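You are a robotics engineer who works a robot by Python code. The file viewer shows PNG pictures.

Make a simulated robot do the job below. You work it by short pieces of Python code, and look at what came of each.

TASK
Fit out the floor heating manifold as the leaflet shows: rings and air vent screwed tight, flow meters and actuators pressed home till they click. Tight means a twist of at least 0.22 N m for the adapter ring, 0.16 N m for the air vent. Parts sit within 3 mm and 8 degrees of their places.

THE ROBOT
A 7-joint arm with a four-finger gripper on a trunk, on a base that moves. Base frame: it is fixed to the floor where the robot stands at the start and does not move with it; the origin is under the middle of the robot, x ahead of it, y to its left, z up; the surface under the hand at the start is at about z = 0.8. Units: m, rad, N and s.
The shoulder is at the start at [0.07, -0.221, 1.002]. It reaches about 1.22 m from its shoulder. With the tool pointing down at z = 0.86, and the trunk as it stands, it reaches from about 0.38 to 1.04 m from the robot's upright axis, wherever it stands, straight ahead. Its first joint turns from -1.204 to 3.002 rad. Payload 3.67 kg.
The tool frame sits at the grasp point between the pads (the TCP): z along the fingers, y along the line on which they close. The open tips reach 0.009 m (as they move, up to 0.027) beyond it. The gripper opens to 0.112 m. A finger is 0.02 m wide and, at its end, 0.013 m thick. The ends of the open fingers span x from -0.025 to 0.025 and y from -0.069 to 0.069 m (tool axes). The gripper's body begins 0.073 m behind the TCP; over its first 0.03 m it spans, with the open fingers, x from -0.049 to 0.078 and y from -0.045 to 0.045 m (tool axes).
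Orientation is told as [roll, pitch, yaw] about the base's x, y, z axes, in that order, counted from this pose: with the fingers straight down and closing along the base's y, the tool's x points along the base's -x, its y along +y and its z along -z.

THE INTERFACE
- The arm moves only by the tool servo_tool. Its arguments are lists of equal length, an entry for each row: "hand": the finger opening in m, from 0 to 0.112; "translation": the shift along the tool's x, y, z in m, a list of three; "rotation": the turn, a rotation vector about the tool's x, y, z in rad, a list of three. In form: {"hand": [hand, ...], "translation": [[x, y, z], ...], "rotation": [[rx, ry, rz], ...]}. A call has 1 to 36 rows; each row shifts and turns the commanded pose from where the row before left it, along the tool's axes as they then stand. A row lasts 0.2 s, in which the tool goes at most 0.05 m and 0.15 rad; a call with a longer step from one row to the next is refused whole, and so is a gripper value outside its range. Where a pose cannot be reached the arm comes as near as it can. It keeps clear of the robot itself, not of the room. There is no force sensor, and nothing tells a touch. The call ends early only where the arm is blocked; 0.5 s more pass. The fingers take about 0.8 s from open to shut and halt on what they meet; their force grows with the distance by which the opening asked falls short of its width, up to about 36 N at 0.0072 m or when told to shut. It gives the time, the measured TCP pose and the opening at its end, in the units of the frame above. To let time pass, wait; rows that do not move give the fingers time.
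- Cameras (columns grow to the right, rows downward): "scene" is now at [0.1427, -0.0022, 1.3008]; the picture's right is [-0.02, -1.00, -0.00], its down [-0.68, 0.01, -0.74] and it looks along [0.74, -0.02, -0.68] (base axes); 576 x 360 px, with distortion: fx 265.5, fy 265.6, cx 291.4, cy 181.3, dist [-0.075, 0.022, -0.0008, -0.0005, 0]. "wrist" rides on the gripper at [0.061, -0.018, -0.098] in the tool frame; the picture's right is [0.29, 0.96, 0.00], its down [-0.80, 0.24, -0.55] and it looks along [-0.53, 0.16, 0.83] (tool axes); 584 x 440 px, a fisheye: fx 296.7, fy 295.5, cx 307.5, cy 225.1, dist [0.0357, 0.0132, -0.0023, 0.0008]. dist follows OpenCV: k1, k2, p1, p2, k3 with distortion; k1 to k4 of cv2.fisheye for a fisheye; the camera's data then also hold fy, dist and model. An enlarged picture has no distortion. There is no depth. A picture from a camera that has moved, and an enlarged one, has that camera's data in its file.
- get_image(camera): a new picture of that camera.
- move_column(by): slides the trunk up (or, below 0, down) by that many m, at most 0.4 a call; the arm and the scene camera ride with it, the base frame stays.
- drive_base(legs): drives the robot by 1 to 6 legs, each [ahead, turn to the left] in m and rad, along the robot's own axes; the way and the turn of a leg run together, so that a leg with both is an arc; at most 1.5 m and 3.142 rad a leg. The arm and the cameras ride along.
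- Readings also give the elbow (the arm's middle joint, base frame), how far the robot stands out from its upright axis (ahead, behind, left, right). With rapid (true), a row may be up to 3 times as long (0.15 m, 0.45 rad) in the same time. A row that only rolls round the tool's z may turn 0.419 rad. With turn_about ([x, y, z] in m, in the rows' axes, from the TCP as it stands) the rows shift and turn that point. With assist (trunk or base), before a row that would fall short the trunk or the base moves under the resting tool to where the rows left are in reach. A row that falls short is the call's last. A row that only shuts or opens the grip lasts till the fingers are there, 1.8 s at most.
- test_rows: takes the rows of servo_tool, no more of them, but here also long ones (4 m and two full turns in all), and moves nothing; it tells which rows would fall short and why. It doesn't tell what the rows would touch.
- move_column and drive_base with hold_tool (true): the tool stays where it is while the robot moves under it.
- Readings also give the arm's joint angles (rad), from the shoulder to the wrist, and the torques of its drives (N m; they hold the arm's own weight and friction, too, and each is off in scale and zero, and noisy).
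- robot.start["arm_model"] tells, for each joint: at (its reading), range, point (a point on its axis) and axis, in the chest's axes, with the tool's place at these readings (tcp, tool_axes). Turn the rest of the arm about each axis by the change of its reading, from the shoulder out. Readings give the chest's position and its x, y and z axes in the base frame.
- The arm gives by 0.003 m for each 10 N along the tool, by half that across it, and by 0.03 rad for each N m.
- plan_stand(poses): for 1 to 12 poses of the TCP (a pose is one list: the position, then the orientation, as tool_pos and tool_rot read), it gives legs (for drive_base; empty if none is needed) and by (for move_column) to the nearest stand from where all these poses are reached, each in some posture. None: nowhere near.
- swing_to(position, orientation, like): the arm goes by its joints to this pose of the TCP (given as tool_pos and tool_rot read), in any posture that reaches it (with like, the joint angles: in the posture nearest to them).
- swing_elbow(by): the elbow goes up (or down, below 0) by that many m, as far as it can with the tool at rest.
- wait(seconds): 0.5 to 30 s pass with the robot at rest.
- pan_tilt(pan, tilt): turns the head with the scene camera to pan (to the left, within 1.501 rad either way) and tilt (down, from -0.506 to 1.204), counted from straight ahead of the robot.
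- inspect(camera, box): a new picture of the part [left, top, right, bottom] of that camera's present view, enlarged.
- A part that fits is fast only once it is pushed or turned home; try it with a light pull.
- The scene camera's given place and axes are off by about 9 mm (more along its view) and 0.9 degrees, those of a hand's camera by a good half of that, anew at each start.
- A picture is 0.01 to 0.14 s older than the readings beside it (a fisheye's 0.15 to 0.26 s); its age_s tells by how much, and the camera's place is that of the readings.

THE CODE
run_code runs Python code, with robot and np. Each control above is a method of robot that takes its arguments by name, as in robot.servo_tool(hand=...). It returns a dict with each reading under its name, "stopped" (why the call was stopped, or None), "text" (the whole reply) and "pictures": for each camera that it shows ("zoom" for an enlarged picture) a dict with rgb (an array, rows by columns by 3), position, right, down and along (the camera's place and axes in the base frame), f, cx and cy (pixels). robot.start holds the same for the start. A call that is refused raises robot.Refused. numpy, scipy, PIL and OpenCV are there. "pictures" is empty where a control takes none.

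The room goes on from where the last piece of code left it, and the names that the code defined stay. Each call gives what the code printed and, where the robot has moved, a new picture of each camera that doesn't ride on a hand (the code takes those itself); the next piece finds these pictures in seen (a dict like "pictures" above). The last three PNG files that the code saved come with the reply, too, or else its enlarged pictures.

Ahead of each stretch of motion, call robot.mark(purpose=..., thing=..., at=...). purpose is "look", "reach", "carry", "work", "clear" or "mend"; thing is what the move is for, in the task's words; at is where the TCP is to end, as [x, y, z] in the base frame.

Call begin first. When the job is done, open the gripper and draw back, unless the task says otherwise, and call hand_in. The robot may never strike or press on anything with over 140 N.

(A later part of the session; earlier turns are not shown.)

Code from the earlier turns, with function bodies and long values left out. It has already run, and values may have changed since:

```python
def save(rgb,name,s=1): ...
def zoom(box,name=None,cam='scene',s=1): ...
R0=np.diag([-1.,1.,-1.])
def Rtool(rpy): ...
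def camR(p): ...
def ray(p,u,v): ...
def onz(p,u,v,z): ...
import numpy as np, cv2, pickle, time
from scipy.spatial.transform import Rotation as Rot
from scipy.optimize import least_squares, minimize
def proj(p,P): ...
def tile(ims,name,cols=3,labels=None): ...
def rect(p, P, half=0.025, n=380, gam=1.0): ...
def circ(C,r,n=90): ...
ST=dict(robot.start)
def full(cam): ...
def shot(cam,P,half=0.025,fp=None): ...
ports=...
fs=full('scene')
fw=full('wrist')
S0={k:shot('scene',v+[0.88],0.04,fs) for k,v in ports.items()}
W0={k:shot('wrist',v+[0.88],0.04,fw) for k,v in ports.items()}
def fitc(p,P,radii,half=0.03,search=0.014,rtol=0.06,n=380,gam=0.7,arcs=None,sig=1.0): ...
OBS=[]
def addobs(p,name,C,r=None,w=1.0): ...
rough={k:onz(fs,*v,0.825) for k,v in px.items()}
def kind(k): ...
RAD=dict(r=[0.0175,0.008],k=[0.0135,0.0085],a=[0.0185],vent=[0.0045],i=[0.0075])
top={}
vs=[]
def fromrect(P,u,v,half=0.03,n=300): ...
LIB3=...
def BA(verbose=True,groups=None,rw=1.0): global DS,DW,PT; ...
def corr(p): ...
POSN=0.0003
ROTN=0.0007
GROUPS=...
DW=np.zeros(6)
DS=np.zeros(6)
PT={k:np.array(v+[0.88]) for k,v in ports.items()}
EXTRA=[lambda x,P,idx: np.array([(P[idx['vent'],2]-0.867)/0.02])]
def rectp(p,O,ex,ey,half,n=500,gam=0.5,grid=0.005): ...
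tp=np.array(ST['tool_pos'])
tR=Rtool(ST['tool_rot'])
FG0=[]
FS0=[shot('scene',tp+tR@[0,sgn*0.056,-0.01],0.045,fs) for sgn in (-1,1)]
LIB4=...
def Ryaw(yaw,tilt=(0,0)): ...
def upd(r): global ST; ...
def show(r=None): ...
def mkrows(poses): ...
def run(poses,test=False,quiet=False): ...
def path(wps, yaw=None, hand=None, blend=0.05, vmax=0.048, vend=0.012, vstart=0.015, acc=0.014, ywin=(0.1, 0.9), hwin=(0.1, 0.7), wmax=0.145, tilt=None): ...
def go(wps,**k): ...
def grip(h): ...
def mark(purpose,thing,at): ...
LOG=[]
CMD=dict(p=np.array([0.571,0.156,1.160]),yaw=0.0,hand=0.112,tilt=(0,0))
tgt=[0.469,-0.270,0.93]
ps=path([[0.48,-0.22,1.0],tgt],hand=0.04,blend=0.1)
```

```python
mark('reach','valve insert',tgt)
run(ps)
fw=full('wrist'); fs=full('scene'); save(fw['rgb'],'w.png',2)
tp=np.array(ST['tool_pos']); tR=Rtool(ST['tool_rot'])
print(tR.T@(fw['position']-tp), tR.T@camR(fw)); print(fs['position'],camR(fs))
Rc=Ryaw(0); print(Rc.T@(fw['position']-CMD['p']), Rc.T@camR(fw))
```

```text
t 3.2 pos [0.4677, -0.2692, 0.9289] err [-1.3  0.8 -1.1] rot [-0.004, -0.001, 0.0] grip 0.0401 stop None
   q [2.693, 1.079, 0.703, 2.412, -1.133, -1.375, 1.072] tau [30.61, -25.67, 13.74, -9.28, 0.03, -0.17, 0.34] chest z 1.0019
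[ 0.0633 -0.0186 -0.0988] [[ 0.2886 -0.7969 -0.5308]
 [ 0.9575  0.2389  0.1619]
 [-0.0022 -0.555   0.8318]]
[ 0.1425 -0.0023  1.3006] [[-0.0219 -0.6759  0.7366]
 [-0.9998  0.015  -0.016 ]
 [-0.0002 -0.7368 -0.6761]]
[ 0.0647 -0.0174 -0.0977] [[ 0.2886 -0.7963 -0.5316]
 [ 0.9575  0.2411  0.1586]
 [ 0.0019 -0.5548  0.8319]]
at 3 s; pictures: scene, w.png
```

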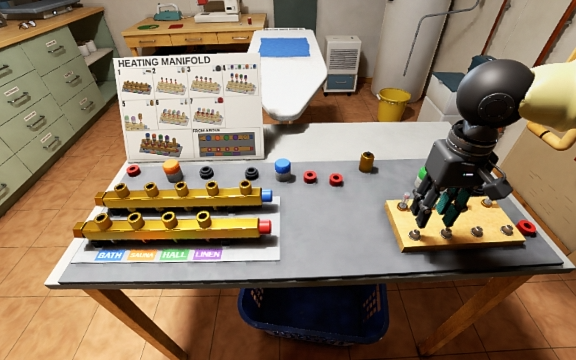

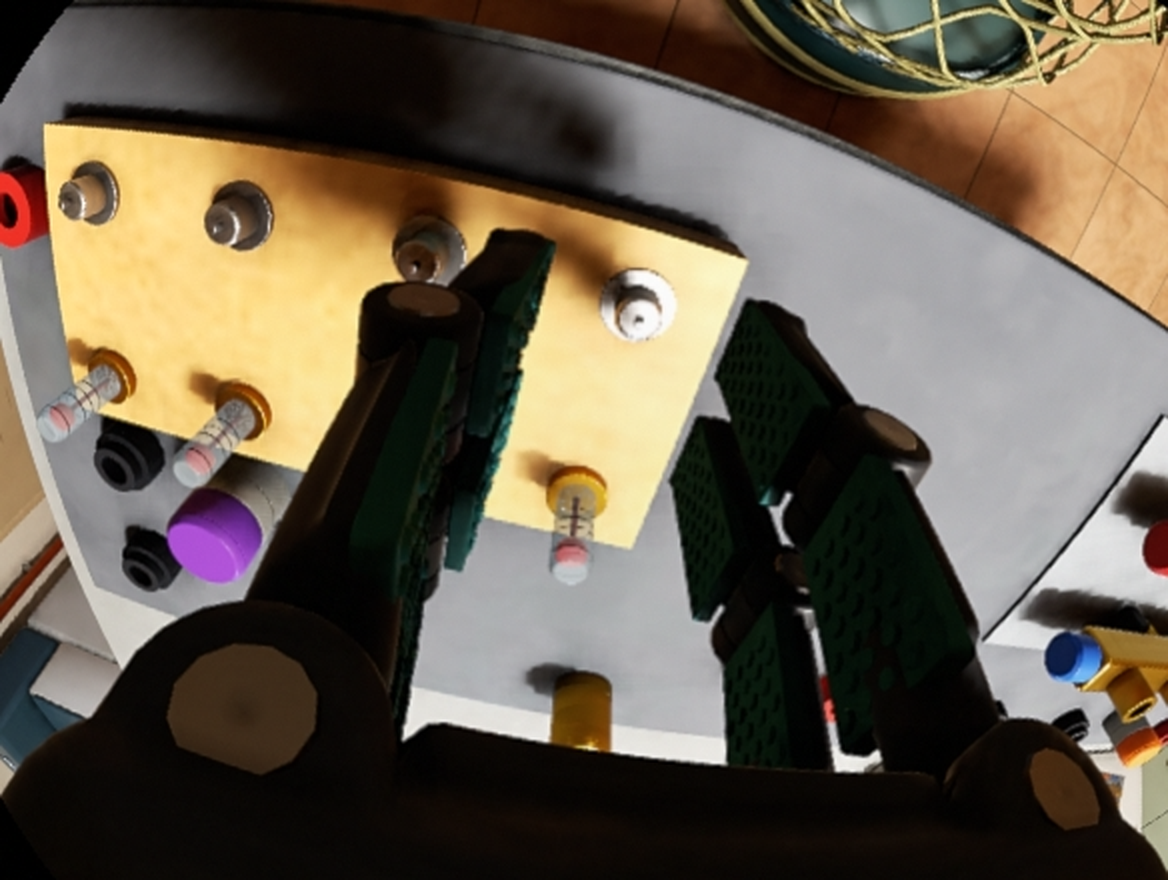

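```python
for i in range(3):
    r=robot.get_image(camera='wrist'); print({k:v for k,v in r.items() if k!='pictures'}, r['pictures']['wrist']['position'],r['pictures']['wrist']['along'],r['pictures']['wrist']['age_s'])
AM=robot.start['arm_model']
def FK(q,st):
    p=np.array(AM['tcp']); R=np.array(AM['tool_axes']).T
    for j in range(6,-1,-1):
        a=np.array(AM['axis'][j]); a=a/np.linalg.norm(a); Q=Rot.from_rotvec(a*(q[j]-AM['at'][j])).as_matrix(); o=np.array(AM['point'][j])
        p=o+Q@(p-o); R=Q@R
    C=np.array(st['chest axes']).T
    return np.array(st['chest position'])+C@p, C@R
print(FK(ST['joint angles'],ST)); print(ST)
def kindR(k):
    if k in ports: return [0.0129,0.0087]
    return dict(r=[0.0173,0.0083],k=[0.0136,0.0086],a=[0.0183],vent=[0.005],i=[0.0125],m=[0.0125])[kind(k)]
def look(keys,cam='wrist',search=0.006,name='a.png',cols=4,half=0.024,n=290,rtol=0.04):
    fp=full(cam); fp['cam']=cam; out={}; vs=[]
    for k in keys:
        p=shot(cam,PT[k],half*1.4,corr(fp)); q=corr(p)
        C,r,vis=fitc(q,PT[k],kindR(k),half=half,search=search,rtol=rtol,n=n); vs.append(vis); out[k]=(p,q,C,r)
        print(k,C,'d',np.round((C-PT[k])*1000,2),'r',np.round(r*1000,2))
    tile(vs,name,cols,keys); return out
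def accept(out,keys=None,w=1.0):
    for k in (keys or out):
        p,q,C,r=out[k]; X=(C-q['position'])@camR(q)
        OBS.append(dict(name=k,cam=p['cam'],d=X/np.linalg.norm(X),pos=np.array(p['position']),R=camR(p),tp=p['tp'],tR=p['tR'],w=w*(0.5 if k not in ports and kind(k)=='a' else 1),ang=np.array(r)/np.linalg.norm(X),t=ST['time']))
L=look(['i1','i2','i3','i4','k3','k4','purple','b5'],search=0.01)
```

```text
{'stopped': None, 'text': 'taken', 'taken': ''} [ 0.4043 -0.2874  1.0277] [ 0.5316  0.1586 -0.8319] 0.184
{'stopped': None, 'text': 'taken', 'taken': ''} [ 0.4043 -0.2874  1.0277] [ 0.5316  0.1586 -0.8319] 0.184
{'stopped': None, 'text': 'taken', 'taken': ''} [ 0.4043 -0.2874  1.0277] [ 0.5316  0.1586 -0.8319] 0.184
(array([ 0.4668, -0.2689,  0.93  ]), array([[-1.    ,  0.0005,  0.0036],
       [ 0.0005,  1.    , -0.003 ],
       [-0.0036, -0.003 , -1.    ]]))
{'stopped': None, 'text': "time: 3.2\ntool_pos: [0.4677, -0.2692, 0.9289]\ntool_rot: [-0.004, -0.001, 0.0]\ngrip_width: 0.0401\njoint angles: [2.693, 1.079, 0.703, 2.412, -1.133, -1.375, 1.072]\njoint torques: [30.61, -25.67, 13.74, -9.28, 0.03, -0.17, 0.34]\nelbow: [0.2095, -0.6691, 1.229]\njoints allow a turn about the tool's z of: [2.094, -4.189]\ntrunk travel left (down, up): [-0.45, 0.39]\nrobot x, y, heading: [-0.002, -0.0043, 0.001]\nstands out: [0.525, 0.28, 0.3, 0.76]\nchest position: [-0.0007, 0.0005, 1.0019]\nchest axes: [[1.0, -0.0001, 0.0], [0.0001, 1.0, 0.0002], [0.0, -0.0002, 1.0]]\nhead pan, tilt: [-0.023, 0.742]", 'time': 3.2, 'tool_pos': [0.4677, -0.2692, 0.9289], 'tool_rot': [-0.004, -0.001, 0.0], 'grip_width': 0.0401, 'joint angles': [2.693, 1.079, 0.703, 2.412, -1.133, -1.375, 1.072], 'joint torques': [30.61, -25.67, 13.74, -9.28, 0.03, -0.17, 0.34], 'elbow': [0.2095, -0.6691, 1.229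], "joints allow a turn about the tool's z of": [2.094, -4.189], 'trunk travel left (down, up)': [-0.45, 0.39], 'robot x, y, heading': [-0.002, -0.0043, 0.001], 'stands out': [0.525, 0.28, 0.3, 0.76], 'chest position': [-0.0007, 0.0005, 1.0019], 'chest axes': [[1.0, -0.0001, 0.0], [0.0001, 1.0, 0.0002], [0.0, -0.0002, 1.0]], 'head pan, tilt': [-0.023, 0.742]}
i1 [ 0.4682 -0.2609  0.8366] d [-1.13  9.19  0.  ] r [12.76]
i2 [ 0.4686 -0.3341  0.8366] d [-1.49  6.98  0.  ] r [12.76]
i3 [ 0.4699 -0.4072  0.8366] d [-1.02  5.08  0.  ] r [12.87]
i4 [ 0.4707 -0.4804  0.8366] d [-1.11  2.99  0.  ] r [13.02]
k3 [ 0.7012 -0.4998  0.8336] d [3.96 3.48 0.  ] r [14.02  8.71]
k4 [ 0.6168 -0.4957  0.8336] d [2.17 3.36 0.  ] r [14.    8.72]
purple [ 0.6205 -0.4215  0.8635] d [3.54 4.48 0.  ] r [18.9]
b5 [0.5722 0.1033 0.894 ] d [-8.39  7.77  0.  ] r [12.77  8.37]
at 3 s; pictures: a.png
```

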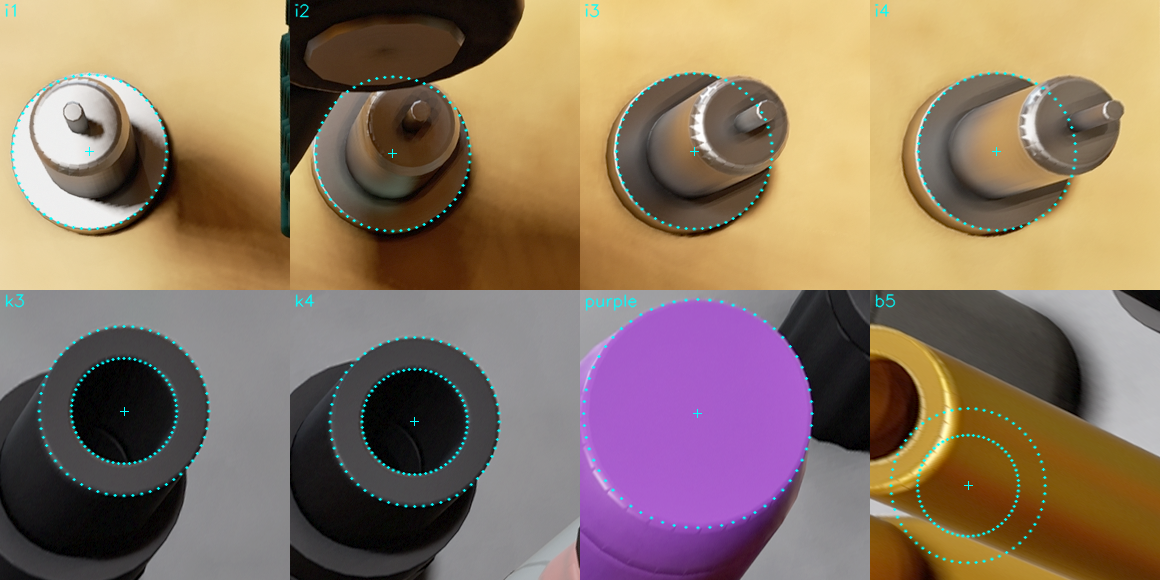

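```python
accept(L,['i1','i2','i3','i4','k3','k4','purple'])
TN=np.array([0.061,-0.018,-0.098]); RN=Rot.from_matrix(np.array([[0.2885,-0.7965,-0.5314],[0.9575,0.2408,0.1588],[0.0014,-0.5546,0.8320]])).as_matrix()
def intool(p,D=None):
    D=DW if D is None else D
    q=dict(p); q['position']=TN+RN@D[:3]; R=RN@Rot.from_rotvec(D[3:]).as_matrix(); q['right'],q['down'],q['along']=R.T; return q
def tshot(O,half):
    fp=full('wrist'); return shot('wrist',O,half,intool(fp))
FG1=[tshot([0,s*0.021,0.01],0.035) for s in (-1,1)]
tile([(255*(p['rgb']/255.)**0.5).astype(np.uint8) for p in FG1],'b.png',2)
tile([rectp(intool(FG0[0]),[0,-0.056,-0.01],[1,0,0],[0,0,1],0.035,700,grid=0),rectp(intool(FG0[1]),[0,0.056,-0.01],[1,0,0],[0,0,1],0.035,700,grid=0),rectp(intool(FG1[1]),[0,0.02,0.01],[1,0,0],[0,0,1],0.035,700,grid=0)],'a.png',2)
FS1=shot('scene',np.array(ST['tool_pos'])+[0,0,-0.0],0.07)
save((255*(FS1['rgb']/255.)**0.6),'c.png',2)
```

```text
at 3 s; pictures: b.png, a.png, c.png
```

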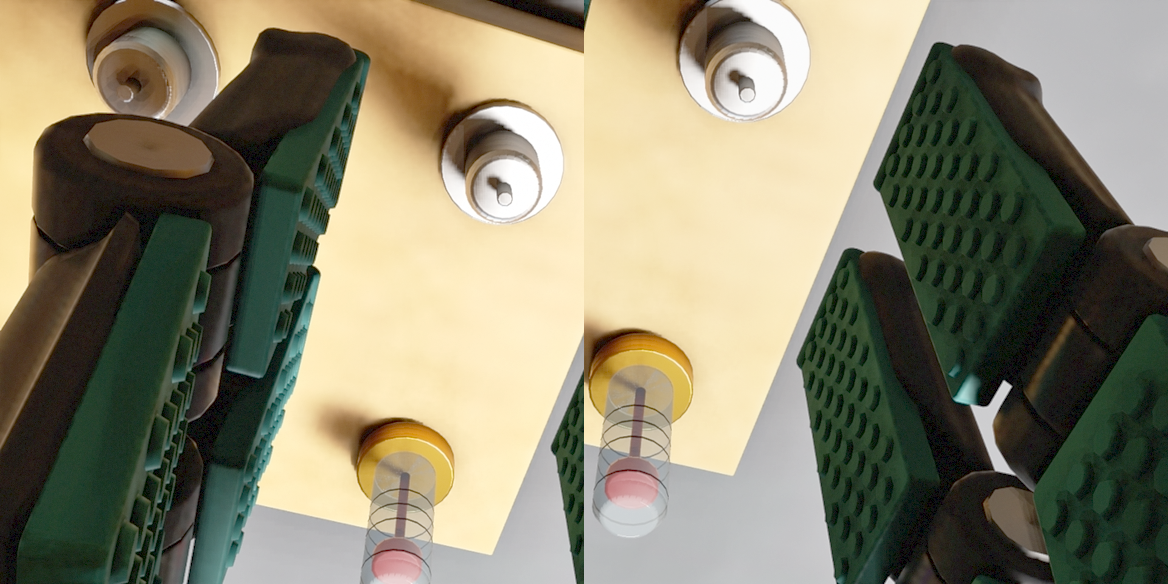

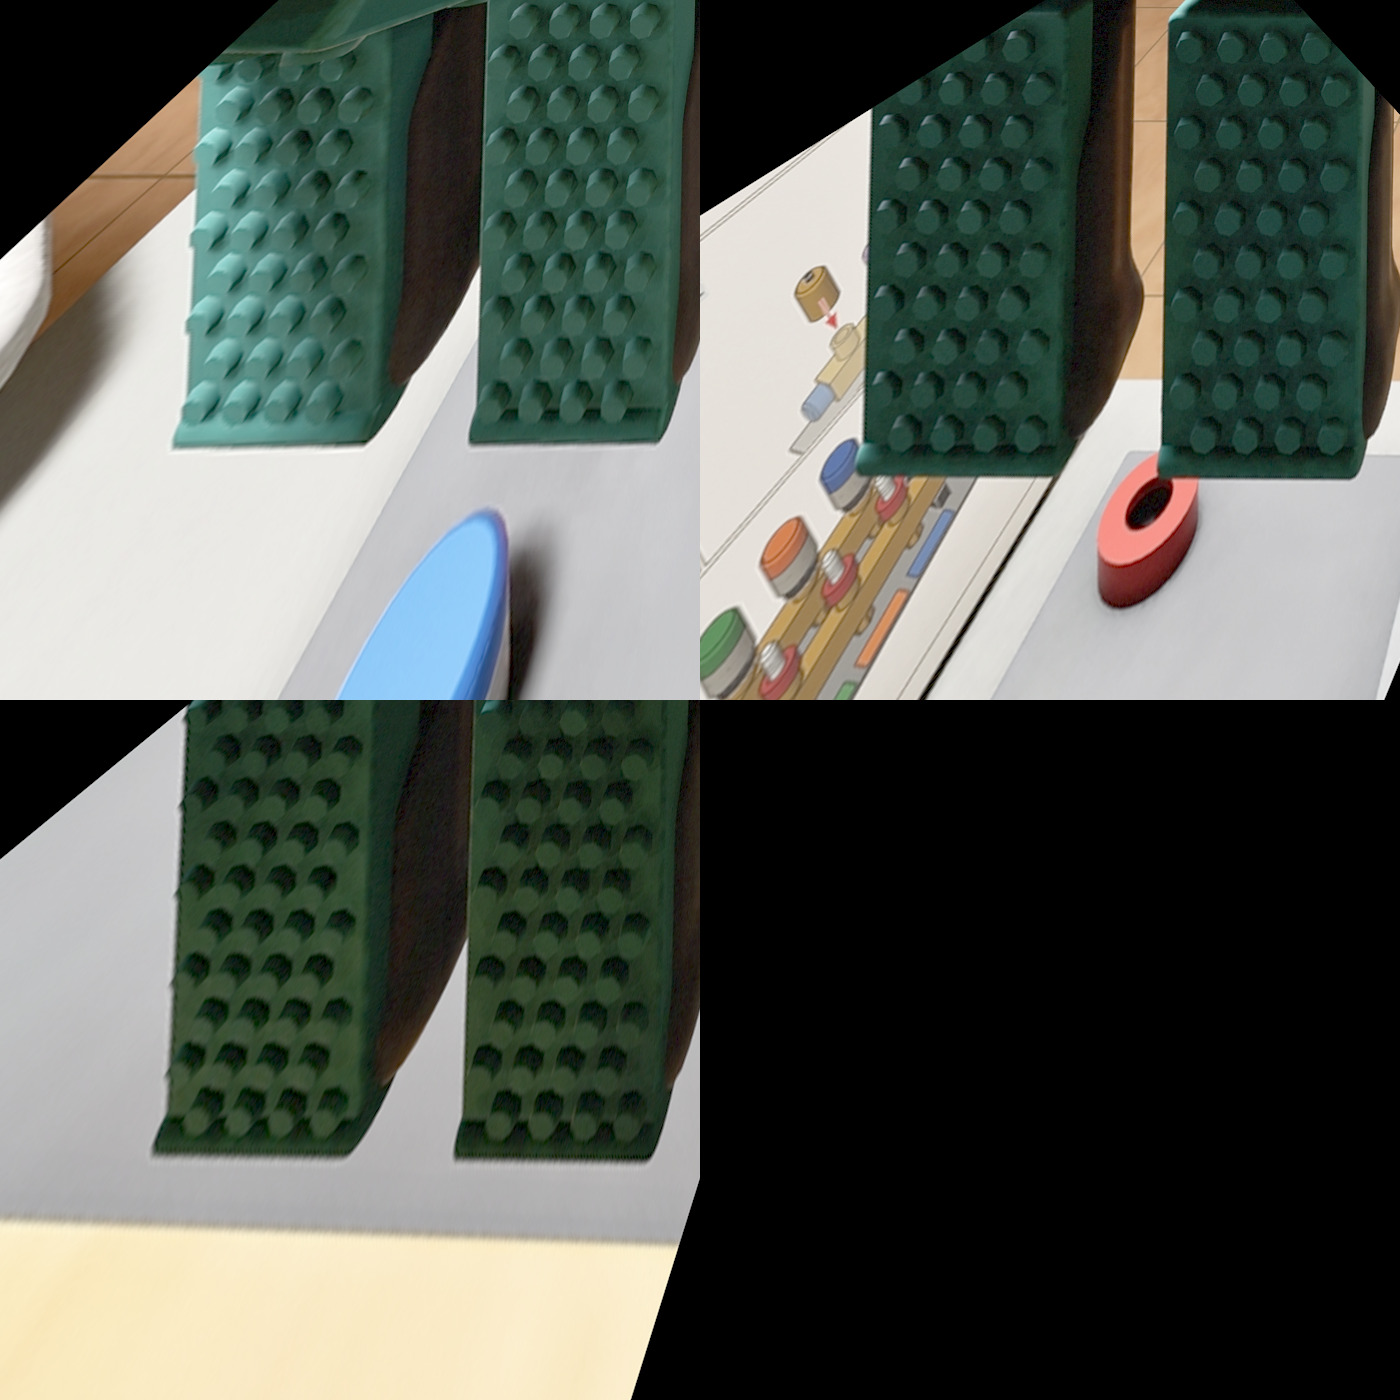

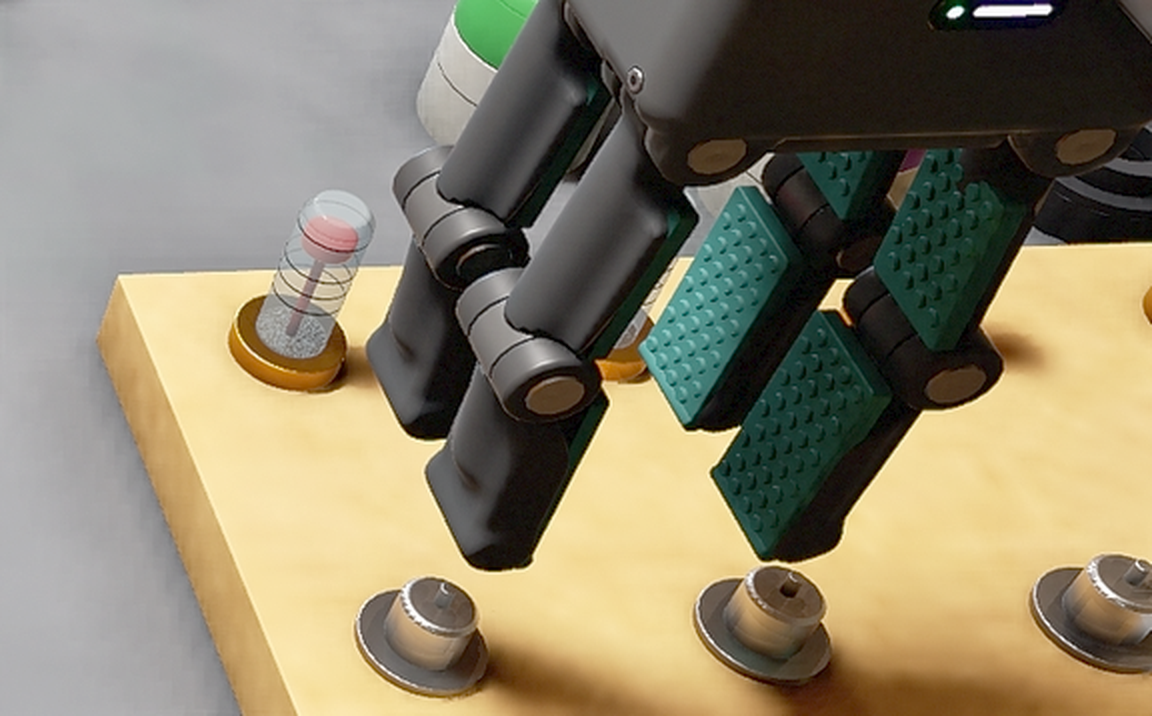

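```python
def rp(p,O,u,v,half=0.035,n=700,D=None):
    W=np.array(O)+np.array([(u%n-(n-1)/2),0,(v%n-(n-1)/2)])*2*half/n
    q=intool(p,D); X=(W-q['position'])@camR(q); return X/np.linalg.norm(X)
# (side, opening idx, finger(+1 near,-1 far in tool x), row, col from low x, u, v)
FO=[]
def addf(p,O,s,oi,lst):
    for f,row,col,u,v in lst: FO.append((s,oi,f,row,col,rp(p,O,u,v)))
addf(FG0[1],[0,0.056,-0.01],1,0,[(-1,0,0,903,437),(-1,0,3,1029,437),(-1,1,0,883,393),(-1,1,3,1010,393),(-1,8,1,954,92),(-1,8,3,1039,92),(-1,5,0,888,219),(1,0,0,1203,438),(1,0,3,1330,438),(1,8,0,1210,91),(1,8,3,1336,91),(1,9,0,1189,48),(1,5,0,1186,220),(1,5,3,1312,220)])
addf(FG0[0],[0,-0.056,-0.01],-1,0,[(-1,0,0,195,410),(-1,0,3,320,408),(-1,1,0,218,364),(-1,1,3,343,362),(-1,7,3,353,108),(-1,4,1,245,236),(1,0,0,488,405),(1,0,3,613,404),(1,1,0,514,362),(1,1,3,638,361),(1,8,1,539,66),(1,8,3,622,65),(1,9,0,523,24),(1,9,3,647,23)])
addf(FG1[1],[0,0.02,0.01],1,1,[(-1,0,0,197,1122),(-1,0,3,324,1123),(-1,8,0,218,765),(-1,8,3,341,766),(1,0,0,500,1126),(1,0,3,627,1126),(1,8,0,514,766),(1,8,3,637,766)])
def bump(g,s,oi,f,row,col):
    pitch,cs,rs,yo,z0,z1,t0,t1=g[:8]
    x=f*pitch/2+(col-1.5)*cs+s*(1 if row%2==0 else -1)*cs/4
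    t=(t0,t1)[oi]; op=(0.056,0.02005)[oi]
    return np.array([x,s*(op+yo+(g[8] if oi else 0)+row*rs*np.sin(t)),(z0,z1)[oi]-row*rs*np.cos(t)])
def fres(D,g):
    pos=TN+RN@D[:3]; R=RN@Rot.from_rotvec(D[3:]).as_matrix()
    P=np.array([bump(g,*o[:5]) for o in FO]); d=np.array([o[5] for o in FO]); X=(P-pos)@R
    e=X-d*np.linalg.norm(X,axis=1)[:,None]
    return np.r_[e.ravel()/0.00015,(g[0]-0.030)/0.0004,g[3]/0.001,g[8]/0.0005]
G=np.array([0.03,0.0042,0.0043,0,0.004,0.022,0.02,0.02,0])
def f1(x): return np.r_[fres(x[:6],x[6:]),x[:3]/[0.003,0.003,0.007],x[3:6]/0.006,(x[10]-0.004)/0.003]
r=least_squares(f1,np.r_[DW,G],x_scale=1e-3); sd=np.sqrt(np.diag(np.linalg.inv(r.jac.T@r.jac)))
print(r.x*1000,'\n',sd*1000, r.cost); DWf=r.x[:6]; G=r.x[6:]
print(TN+RN@DWf[:3])
vs=[]
for p,s,oi in ((FG0[0],-1,0),(FG0[1],1,0),(FG1[0],-1,1),(FG1[1],1,1)):
    im=(255*(p['rgb']/255.)**0.5).astype(np.uint8); im=cv2.resize(im,None,fx=1.25,fy=1.25,interpolation=cv2.INTER_CUBIC)
    for f in(-1,1):
        for row in range(10):
            for col in range(4):
                u,v=(proj(intool(p,DWf),bump(G,s,oi,f,row,col))[0]+0.5)*1.25-0.5; cv2.circle(im,(int(u*16),int(v*16)),24,(255,255,0),-1,cv2.LINE_AA,4)
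    vs.append(im)
tile(vs,'a.png',2)
```

```text
[-1.0141  1.1959  7.8148 -3.4852 -1.1306  4.0988 29.9974  4.2302  4.1701  0.1683  3.4704 21.768  31.394  26.6941  0.0989] 
 [0.2726 1.4047 2.2529 2.2693 2.0842 0.5963 0.257  0.0407 0.0408 0.4792 2.5099 2.5298 3.5988 4.0876 0.309 ] 12.410693658328109
[ 0.0556 -0.0174 -0.0922]
at 3 s; pictures: a.png
```

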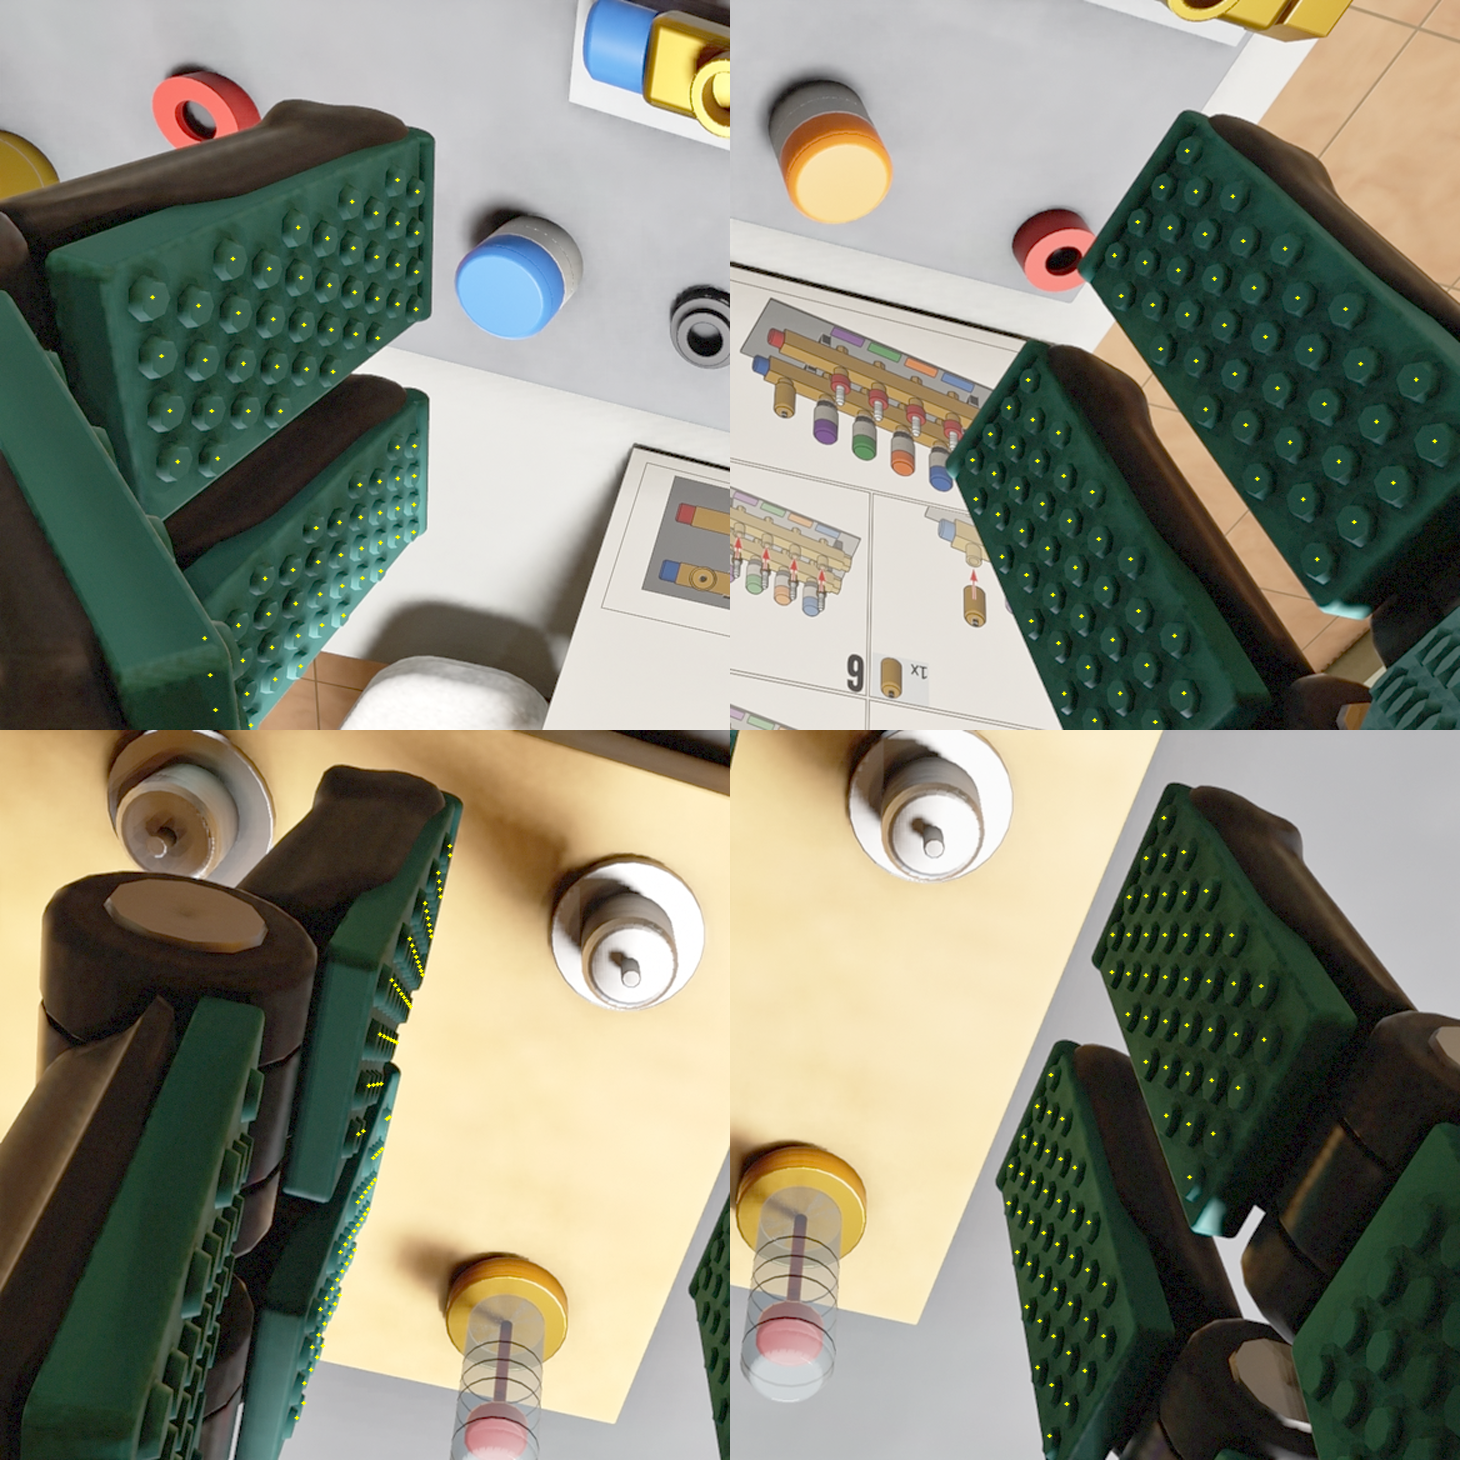

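```python
LIB5=r'''
def regpose(free=True):
    t=ST['time']; fp=full('wrist')
    Rc=camR(fp); Rc=Rot.from_matrix(Rc).as_matrix()@RN.T
    POSE[t]=dict(cp=CMD['p'].copy(),cR=Ryaw(CMD['yaw'],CMD['tilt']),rp=np.array(ST['tool_pos']),rR=Rtool(ST['tool_rot']),kp=np.array(fp['position'])-Rc@TN,kR=Rc,free=free,q=ST['joint angles'])
    P=POSE[t]; P['p']=(P['cp']+P['rp'])/2; P['R']=P['kR']
    return P
def rv(A,B): return Rot.from_matrix(A@B.T).as_rotvec()
SIG=dict(cp=0.001,cR=0.003,rp=0.001,rR=0.002,kp=0.0015,kR=0.001)
def BA(verbose=1):
    global DW,DS,G
    names=sorted({o['name'] for o in OBS}); idx={n:i for i,n in enumerate(names)}; N=len(names)
    ts=sorted({o['t'] for o in OBS if o['cam']=='wrist'}); ti={t:i for i,t in enumerate(ts)}
    PS=[POSE[t] for t in ts]; BR=np.array([p['cR'] for p in PS])
    x0=np.r_[DW,DS,G,np.concatenate([PT[n] for n in names]),np.concatenate([np.r_[p['p'],rv(p['R'],p['cR'])] for p in PS])]; o0=21; o1=21+3*N
    pos=np.array([o['pos'] for o in OBS]); Rs=np.array([o['R'] for o in OBS]); d=np.array([o['d'] for o in OBS]); w=np.array([o['w'] for o in OBS])
    isw=np.array([o['cam']=='wrist' for o in OBS]); pi=np.array([idx[o['name']] for o in OBS]); tj=np.array([ti.get(o['t'],0) for o in OBS])
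    A={k:np.array([p[k] for p in PS]) for k in('cp','rp','kp')}; B={k:np.array([rv(p[k],p['cR']) for p in PS]) for k in('cR','rR','kR')}; fr=np.array([1.0 if p['free'] else 0.1 for p in PS])[:,None]
    def res(x,raw=False):
        P=x[o0:o1].reshape(-1,3); E=x[o1:].reshape(-1,6)
        TR=Rot.from_rotvec(E[:,3:]).as_matrix()@BR
        wp=E[:,:3]+TR@(TN+RN@x[:3]); wR=TR@RN@Rot.from_rotvec(x[3:6]).as_matrix()
        cp=np.where(isw[:,None],wp[tj],pos+Rs@x[6:9]); cR=np.where(isw[:,None,None],wR[tj],Rs@Rot.from_rotvec(x[9:12]).as_matrix())
        X=np.einsum('nji,nj->ni',cR,P[pi]-cp); L=np.linalg.norm(X,axis=1); e=X-d*L[:,None]
        if raw: return e
        out=[(e*w[:,None]/0.0002).ravel(),x[:3]/[0.003,0.003,0.007],x[3:6]/0.006,x[6:9]/np.array([0.005,0.005,0.01]),x[9:12]/0.01,fres(x[:6],x[12:21]),[(x[16]-0.004)/0.002]]
        for k in A: out.append(((E[:,:3]-A[k])/SIG[k]*(fr if k=='cp' else 1)).ravel())
        for k in B: out.append(((E[:,3:]-B[k])/SIG[k]*(fr if k=='cR' else 1)).ravel())
        for g in GROUPS:
            g=[idx[n] for n in g if n in idx]
            if len(g)>1: out.append((P[g,2]-P[g,2].mean())/0.00015)
        for fn in EXTRA: out.append(fn(x,P,idx))
        return np.concatenate(out)
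    r=least_squares(res,x0,loss='soft_l1',f_scale=2.0,x_scale=1e-3,max_nfev=40)
    x=r.x; DW=x[:6]; DS=x[6:12]; G=x[12:21]
    sd=np.sqrt(np.diag(np.linalg.pinv(r.jac.T@r.jac)))
    for n in names: PT[n]=x[o0+3*idx[n]:o0+3+3*idx[n]].copy()
    E=x[o1:].reshape(-1,6)
    for p,e in zip(PS,E): p['p']=e[:3].copy(); p['R']=Rot.from_rotvec(e[3:]).as_matrix()@p['cR']
    if verbose:
        print('DW',DW*1000,'sd',sd[:6]*1000); print('DS',DS*1000,'sd',sd[6:12]*1000,'z0',G[4:6]*1000)
        e=np.linalg.norm(res(x,True),axis=1)*1000; print('rms',np.sqrt((e**2).mean()),'worst',[(OBS[i]['name'],OBS[i]['cam'],OBS[i]['t'],float(round(e[i],2))) for i in np.argsort(-e)[:5]])
        for t,p in list(zip(ts,PS))[-8:]: print(t,'true-cmd',np.round((p['p']-p['cp'])*1000,1),'read',np.round((p['rp']-p['cp'])*1000,1),'cam',np.round((p['kp']-p['cp'])*1000,1),'| rot',np.round(rv(p['R'],p['cR'])*1000,1),np.round(rv(p['rR'],p['cR'])*1000,1),np.round(rv(p['kR'],p['cR'])*1000,1))
        if verbose>1:
            for n in names: print(n,PT[n],np.round(sd[o0+3*idx[n]:o0+3+3*idx[n]]*1000,1))
def corr(p):
    q=dict(p); q['raw']=p
    if p['cam']=='wrist':
        P=POSE[p.get('t',ST['time'])]; q['position']=P['p']+P['R']@(TN+RN@DW[:3]); R=P['R']@RN@Rot.from_rotvec(DW[3:]).as_matrix()
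    else:
        R=camR(p); q['position']=np.array(p['position'])+R@DS[:3]; R=R@Rot.from_rotvec(DS[3:]).as_matrix()
    q['right'],q['down'],q['along']=R.T; return q
_shot=shot
def shot(cam,P,half=0.025,fp=None):
    z=_shot(cam,P,half,fp); z['t']=ST['time']; return z
'''
exec(LIB5)
POSE={}
regpose()
s0=robot.start; Rc=Rot.from_matrix(camR(W0['b1'])).as_matrix()@RN.T
POSE[0.0]=dict(cp=np.array([0.571,0.156,1.160]),cR=Ryaw(0),rp=np.array(s0['tool_pos']),rR=Rtool(s0['tool_rot']),kp=W0['b1']['position']-Rc@TN,kR=Rc,free=True,p=np.array([0.571,0.156,1.160]),R=Ryaw(0),q=s0['joint angles'])
for D in (S0,W0):
    for k in D: D[k]['t']=0.0
DW=DWf.copy()
BA(2)
```

```text
DW [-0.5505  0.9939  8.0827 -3.6157 -4.7196  3.6764] sd [0.186  1.0053 1.7365 1.7261 1.4203 0.5464]
DS [-5.0388 -3.3199 12.4794 -1.0472 -2.3026 10.297 ] sd [0.9137 1.7223 1.7143 1.9433 1.3503 0.7959] z0 [ 3.8488 22.1156]
rms 0.1012146966687065 worst [('blue', 'wrist', 0.0, 0.2), ('blue', 'scene', 0.0, 0.19), ('b1', 'wrist', 0.0, 0.19), ('b1', 'scene', 0.0, 0.18), ('orange', 'scene', 0.0, 0.18)]
0.0 true-cmd [ 0.4 -0.5  0.2] read [-0.2 -0.1 -0.5] cam [ 1.3 -0.7 -0.3] | rot [-0.5  0.1  0.1] [ 1. -1.  0.] [ 0.4  0.3 -0.1]
3.2 true-cmd [-1.6  0.7 -1. ] read [-1.3  0.8 -1.1] cam [-3.7  0.6 -0.3] | rot [-0.9 -0.6  0.2] [-4. -1. -0.] [-0.4 -0.3  0.1]
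b1 [0.5845 0.3821 0.895 ] [1.  1.2 2.1]
b2 [0.5843 0.3121 0.895 ] [0.9 1.  2.1]
b3 [0.5844 0.2423 0.895 ] [0.9 0.9 2.1]
b4 [0.5844 0.1723 0.8949] [0.9 0.7 2.1]
b5 [0.5843 0.0973 0.8949] [0.9 0.6 2.1]
blue [0.6946 0.0149 0.8648] [1.1 0.7 2.2]
f1 [0.4943 0.3818 0.895 ] [0.9 1.1 2.1]
f2 [0.4944 0.312  0.895 ] [0.9 1.  2.1]
f3 [0.4944 0.2421 0.895 ] [0.9 0.8 2.1]
f4 [0.4943 0.1723 0.895 ] [0.8 0.7 2.1]
green [ 0.6485 -0.3561  0.8648] [1.  1.  2.2]
i1 [ 0.4733 -0.2612  0.8382] [0.9 0.6 2.1]
i2 [ 0.4736 -0.3312  0.8382] [0.9 0.7 2.1]
i3 [ 0.4743 -0.4011  0.8382] [0.9 0.9 2.1]
i4 [ 0.4746 -0.471   0.8382] [0.9 1.1 2.1]
k1 [0.7112 0.2258 0.8353] [1.1 0.9 2.2]
k2 [0.7022 0.1004 0.8353] [1.  0.7 2.2]
k3 [ 0.6958 -0.4914  0.8353] [1.3 1.3 2.2]
k4 [ 0.6147 -0.4868  0.8353] [1.1 1.3 2.2]
orange [0.703  0.3124 0.8648] [1.2 1.1 2.2]
purple [ 0.6174 -0.4151  0.8648] [1.2 1.1 2.2]
r1 [0.7273 0.4396 0.8314] [1.3 1.4 2.3]
r2 [ 0.6822 -0.0567  0.8314] [1.3 0.6 2.3]
r3 [ 0.6683 -0.1242  0.8314] [1.3 0.7 2.3]
r4 [ 0.4896 -0.5351  0.8314] [1.2 1.7 2.3]
vent [ 0.7263 -0.2183  0.867 ] [26.9 10.4 20. ]
at 3 s; pictures: none, as the robot has not moved
```

```python
def side(q,P,half=0.03,n=480,gam=0.6,rings=(),grid=0.005):
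    P=np.array(P,float); d=P-q['position']; d[2]=0; d/=np.linalg.norm(d); ex=np.array([d[1],-d[0],0])
    im=rectp(q,P,ex,[0,0,-1],half,n,gam,grid=0); k=n/2/half; c=(n-1)/2
    for z in np.arange(np.ceil((P[2]-half)/grid),np.floor((P[2]+half)/grid)+1)*grid:
        v=int(round(c+(P[2]-z)*k)); cv2.line(im,(0,v),(10,v),(255,255,0),1); cv2.putText(im,'%d'%round(z*1000),(12,v+4),0,0.35,(255,255,0),1,cv2.LINE_AA)
        for x in np.arange(-0.025,0.0251,0.005): cv2.circle(im,(int((c+x*k)*16),int((c+(P[2]-z)*k)*16)),14,(255,0,255) if abs(x)<1e-6 else (255,255,0),-1,cv2.LINE_AA,4)
    for r,z in rings:
        W=circ([P[0],P[1],z],r,72); o=q['position']; t=((P-o)@d)/((W-o)@d); X=o+(W-o)*t[:,None]
        for x in X: cv2.circle(im,(int((c+(x-P)@ex*k)*16),int((c+(P[2]-x[2])*k)*16)),12,(0,255,255),-1,cv2.LINE_AA,4)
    return im
def at(k,z): return np.array([PT[k][0],PT[k][1],z])
PT['m1']=onz(corr(S0['m1']),178+90,958-716,0.8395); PT['vent']=onz(corr(S0['vent']),615+90-400,796-716,0.873)
tile([side(corr(S0['i1']),at('i1',0.843),rings=[(0.0123,0.8382),(0.0123,0.8357),(0.0075,0.8382),(0.0075,0.850)]),
side(corr(S0['k2']),at('k2',0.823),rings=[(0.0135,0.8353),(0.0135,0.8283),(0.018,0.8283),(0.019,0.811)]),
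side(corr(S0['r2']),at('r2',0.823),rings=[(0.0172,0.8314),(0.0172,0.811)]),
side(corr(S0['blue']),at('blue',0.84),half=0.045,rings=[(0.018,0.8648),(0.022,0.811)]),
side(corr(S0['vent']),at('vent',0.84),half=0.045,rings=[(0.018,0.811)]),
side(corr(S0['m1']),at('m1',0.86),half=0.04,rings=[(0.0123,0.8395)])],'a.png',3)
```

```text
at 3 s; pictures: a.png
```

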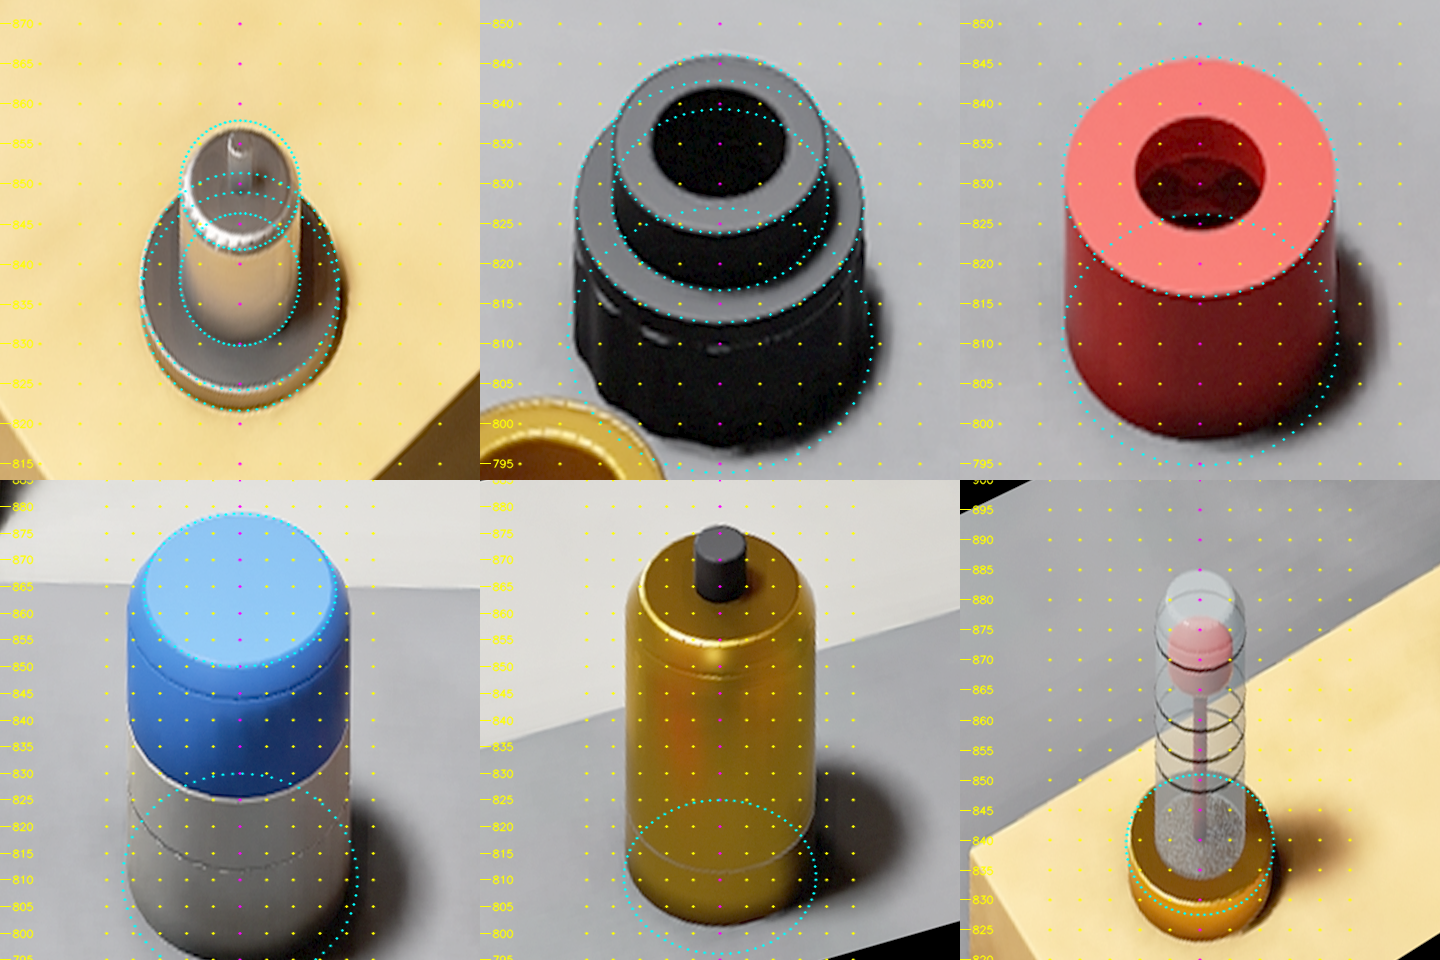

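```python
EXTRA=[lambda x,P,idx: np.array([(P[idx['vent'],2]-0.8715)/0.002]),
 lambda x,P,idx: np.array([(np.linalg.norm(P[idx['b1']]-P[idx['b4']])-0.21)/0.0002,(np.linalg.norm(P[idx['f1']]-P[idx['f4']])-0.21)/0.0002])]
BA(0)
g=np.array([PT['i1'][0]+0.001,PT['i1'][1]-0.0005,0.8668])
mark('reach','valve insert',g)
go([[g[0],g[1],0.895],g],hand=0.032,vend=0.006,acc=0.006,vstart=0.01)
regpose()
L=look(['i1','i3','i4','k3','k4','purple'],search=0.004,cols=3)
save(full('wrist')['rgb'],'w.png',2)
```

```text
t 4.8 pos [0.4764, -0.2621, 0.8676] err [ 2.1 -0.2  0.8] rot [-0.002, 0.001, 0.0] grip 0.0326 stop None
   q [2.58, 1.045, 0.656, 2.435, -1.258, -1.26, 1.121] tau [32.85, -23.84, 13.77, -6.44, -0.11, -0.07, 0.27] chest z 1.0025
i1 [ 0.4733 -0.262   0.8379] d [ 0.04 -0.56  0.  ] r [12.39]
i3 [ 0.4739 -0.4025  0.8378] d [-0.33 -1.06  0.  ] r [12.51]
i4 [ 0.4747 -0.4715  0.8378] d [ 0.02 -0.13  0.  ] r [11.95]
k3 [ 0.6944 -0.4913  0.8349] d [-1.59  0.36  0.  ] r [13.34  8.26]
k4 [ 0.6138 -0.487   0.8349] d [-1.07  0.21  0.  ] r [13.37  8.3 ]
purple [ 0.6166 -0.4152  0.8644] d [-0.95  0.15  0.  ] r [18.66]
at 5 s; pictures: scene, a.png, w.png
```

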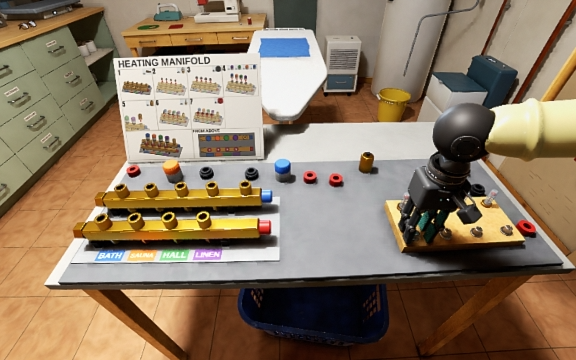

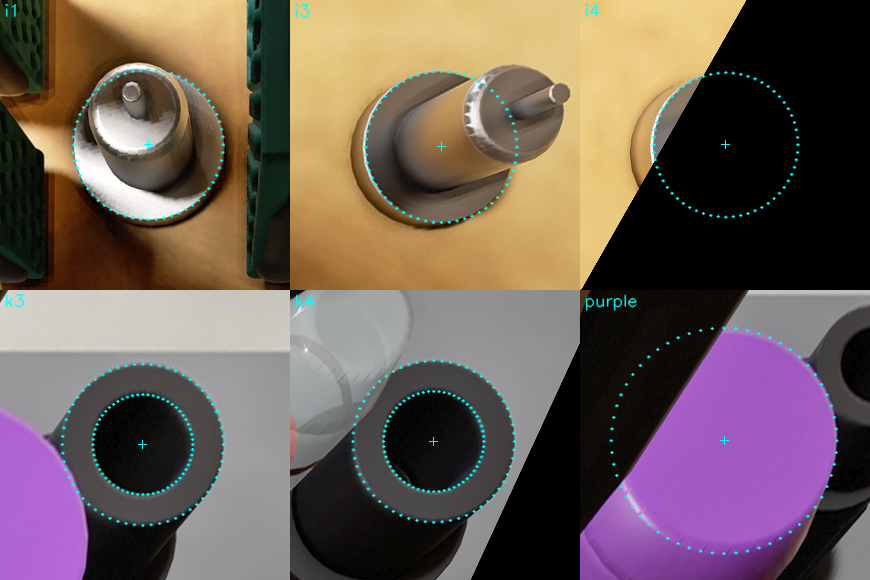

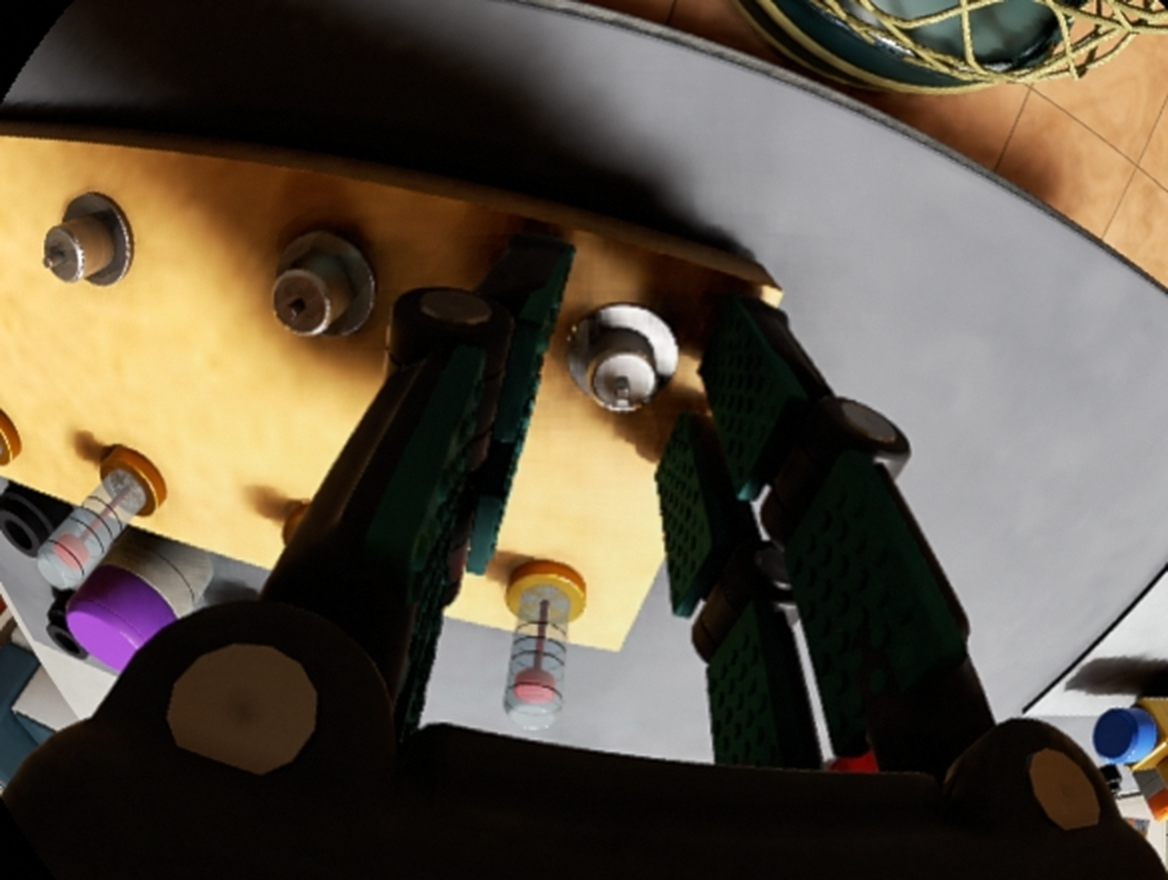

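```python
accept(L,['i1','i3','k3','k4'])
L2=look(['i2','m1'],search=0.004,cols=3,name='b.png')
accept(L2,['i2'])
BA(1)
P=POSE[ST['time']]; print('insert in tool',P['R'].T@(PT['i1']-P['p'])*1000, PT['i1'],P['p'])
z=shot('scene',PT['i1']+[0,0,0.01],0.04); save(255*(z['rgb']/255.)**0.6,'a.png',2)
```

```text
i2 [ 0.4737 -0.3321  0.8378] d [ 0.1  -0.69  0.  ] r [12.57]
m1 [ 0.5558 -0.2611  0.8395] d [1.54 0.25 0.  ] r [12.14]
DW [-0.4818  1.0069  8.108  -3.3987 -5.235   3.6669] sd [0.1697 1.0034 1.7363 1.61   1.293  0.5308]
DS [-4.9584 -3.4943 11.976  -1.9014 -2.0806 10.2609] sd [0.8598 1.666  1.5954 1.8382 1.1596 0.7594] z0 [ 3.8747 22.1418]
rms 0.11404920359945332 worst [('orange', 'scene', 0.0, 0.27), ('blue', 'wrist', 0.0, 0.22), ('i3', 'wrist', 4.8, 0.21), ('blue', 'scene', 0.0, 0.21), ('i2', 'wrist', 3.2, 0.21)]
0.0 true-cmd [ 0.4 -0.3  0.3] read [-0.2 -0.1 -0.5] cam [ 1.3 -0.7 -0.3] | rot [-0.4  0.2  0. ] [ 1. -1.  0.] [ 0.4  0.3 -0.1]
3.2 true-cmd [-1.8  0.2 -1.2] read [-1.3  0.8 -1.1] cam [-3.7  0.6 -0.3] | rot [-0.7 -0.2  0. ] [-4. -1. -0.] [-0.4 -0.3  0.1]
4.8 true-cmd [1.  0.2 0.2] read [ 2.1 -0.2  0.8] cam [-0.1 -0.3 -0.8] | rot [-1.3  0.8  1. ] [-2.  1.  0.] [-0.8  1.6  1. ]
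insert in tool [ 2.1543 -0.0002 29.0946] [ 0.4731 -0.2617  0.838 ] [ 0.4752 -0.2617  0.867 ]
at 5 s; pictures: b.png, a.png
```

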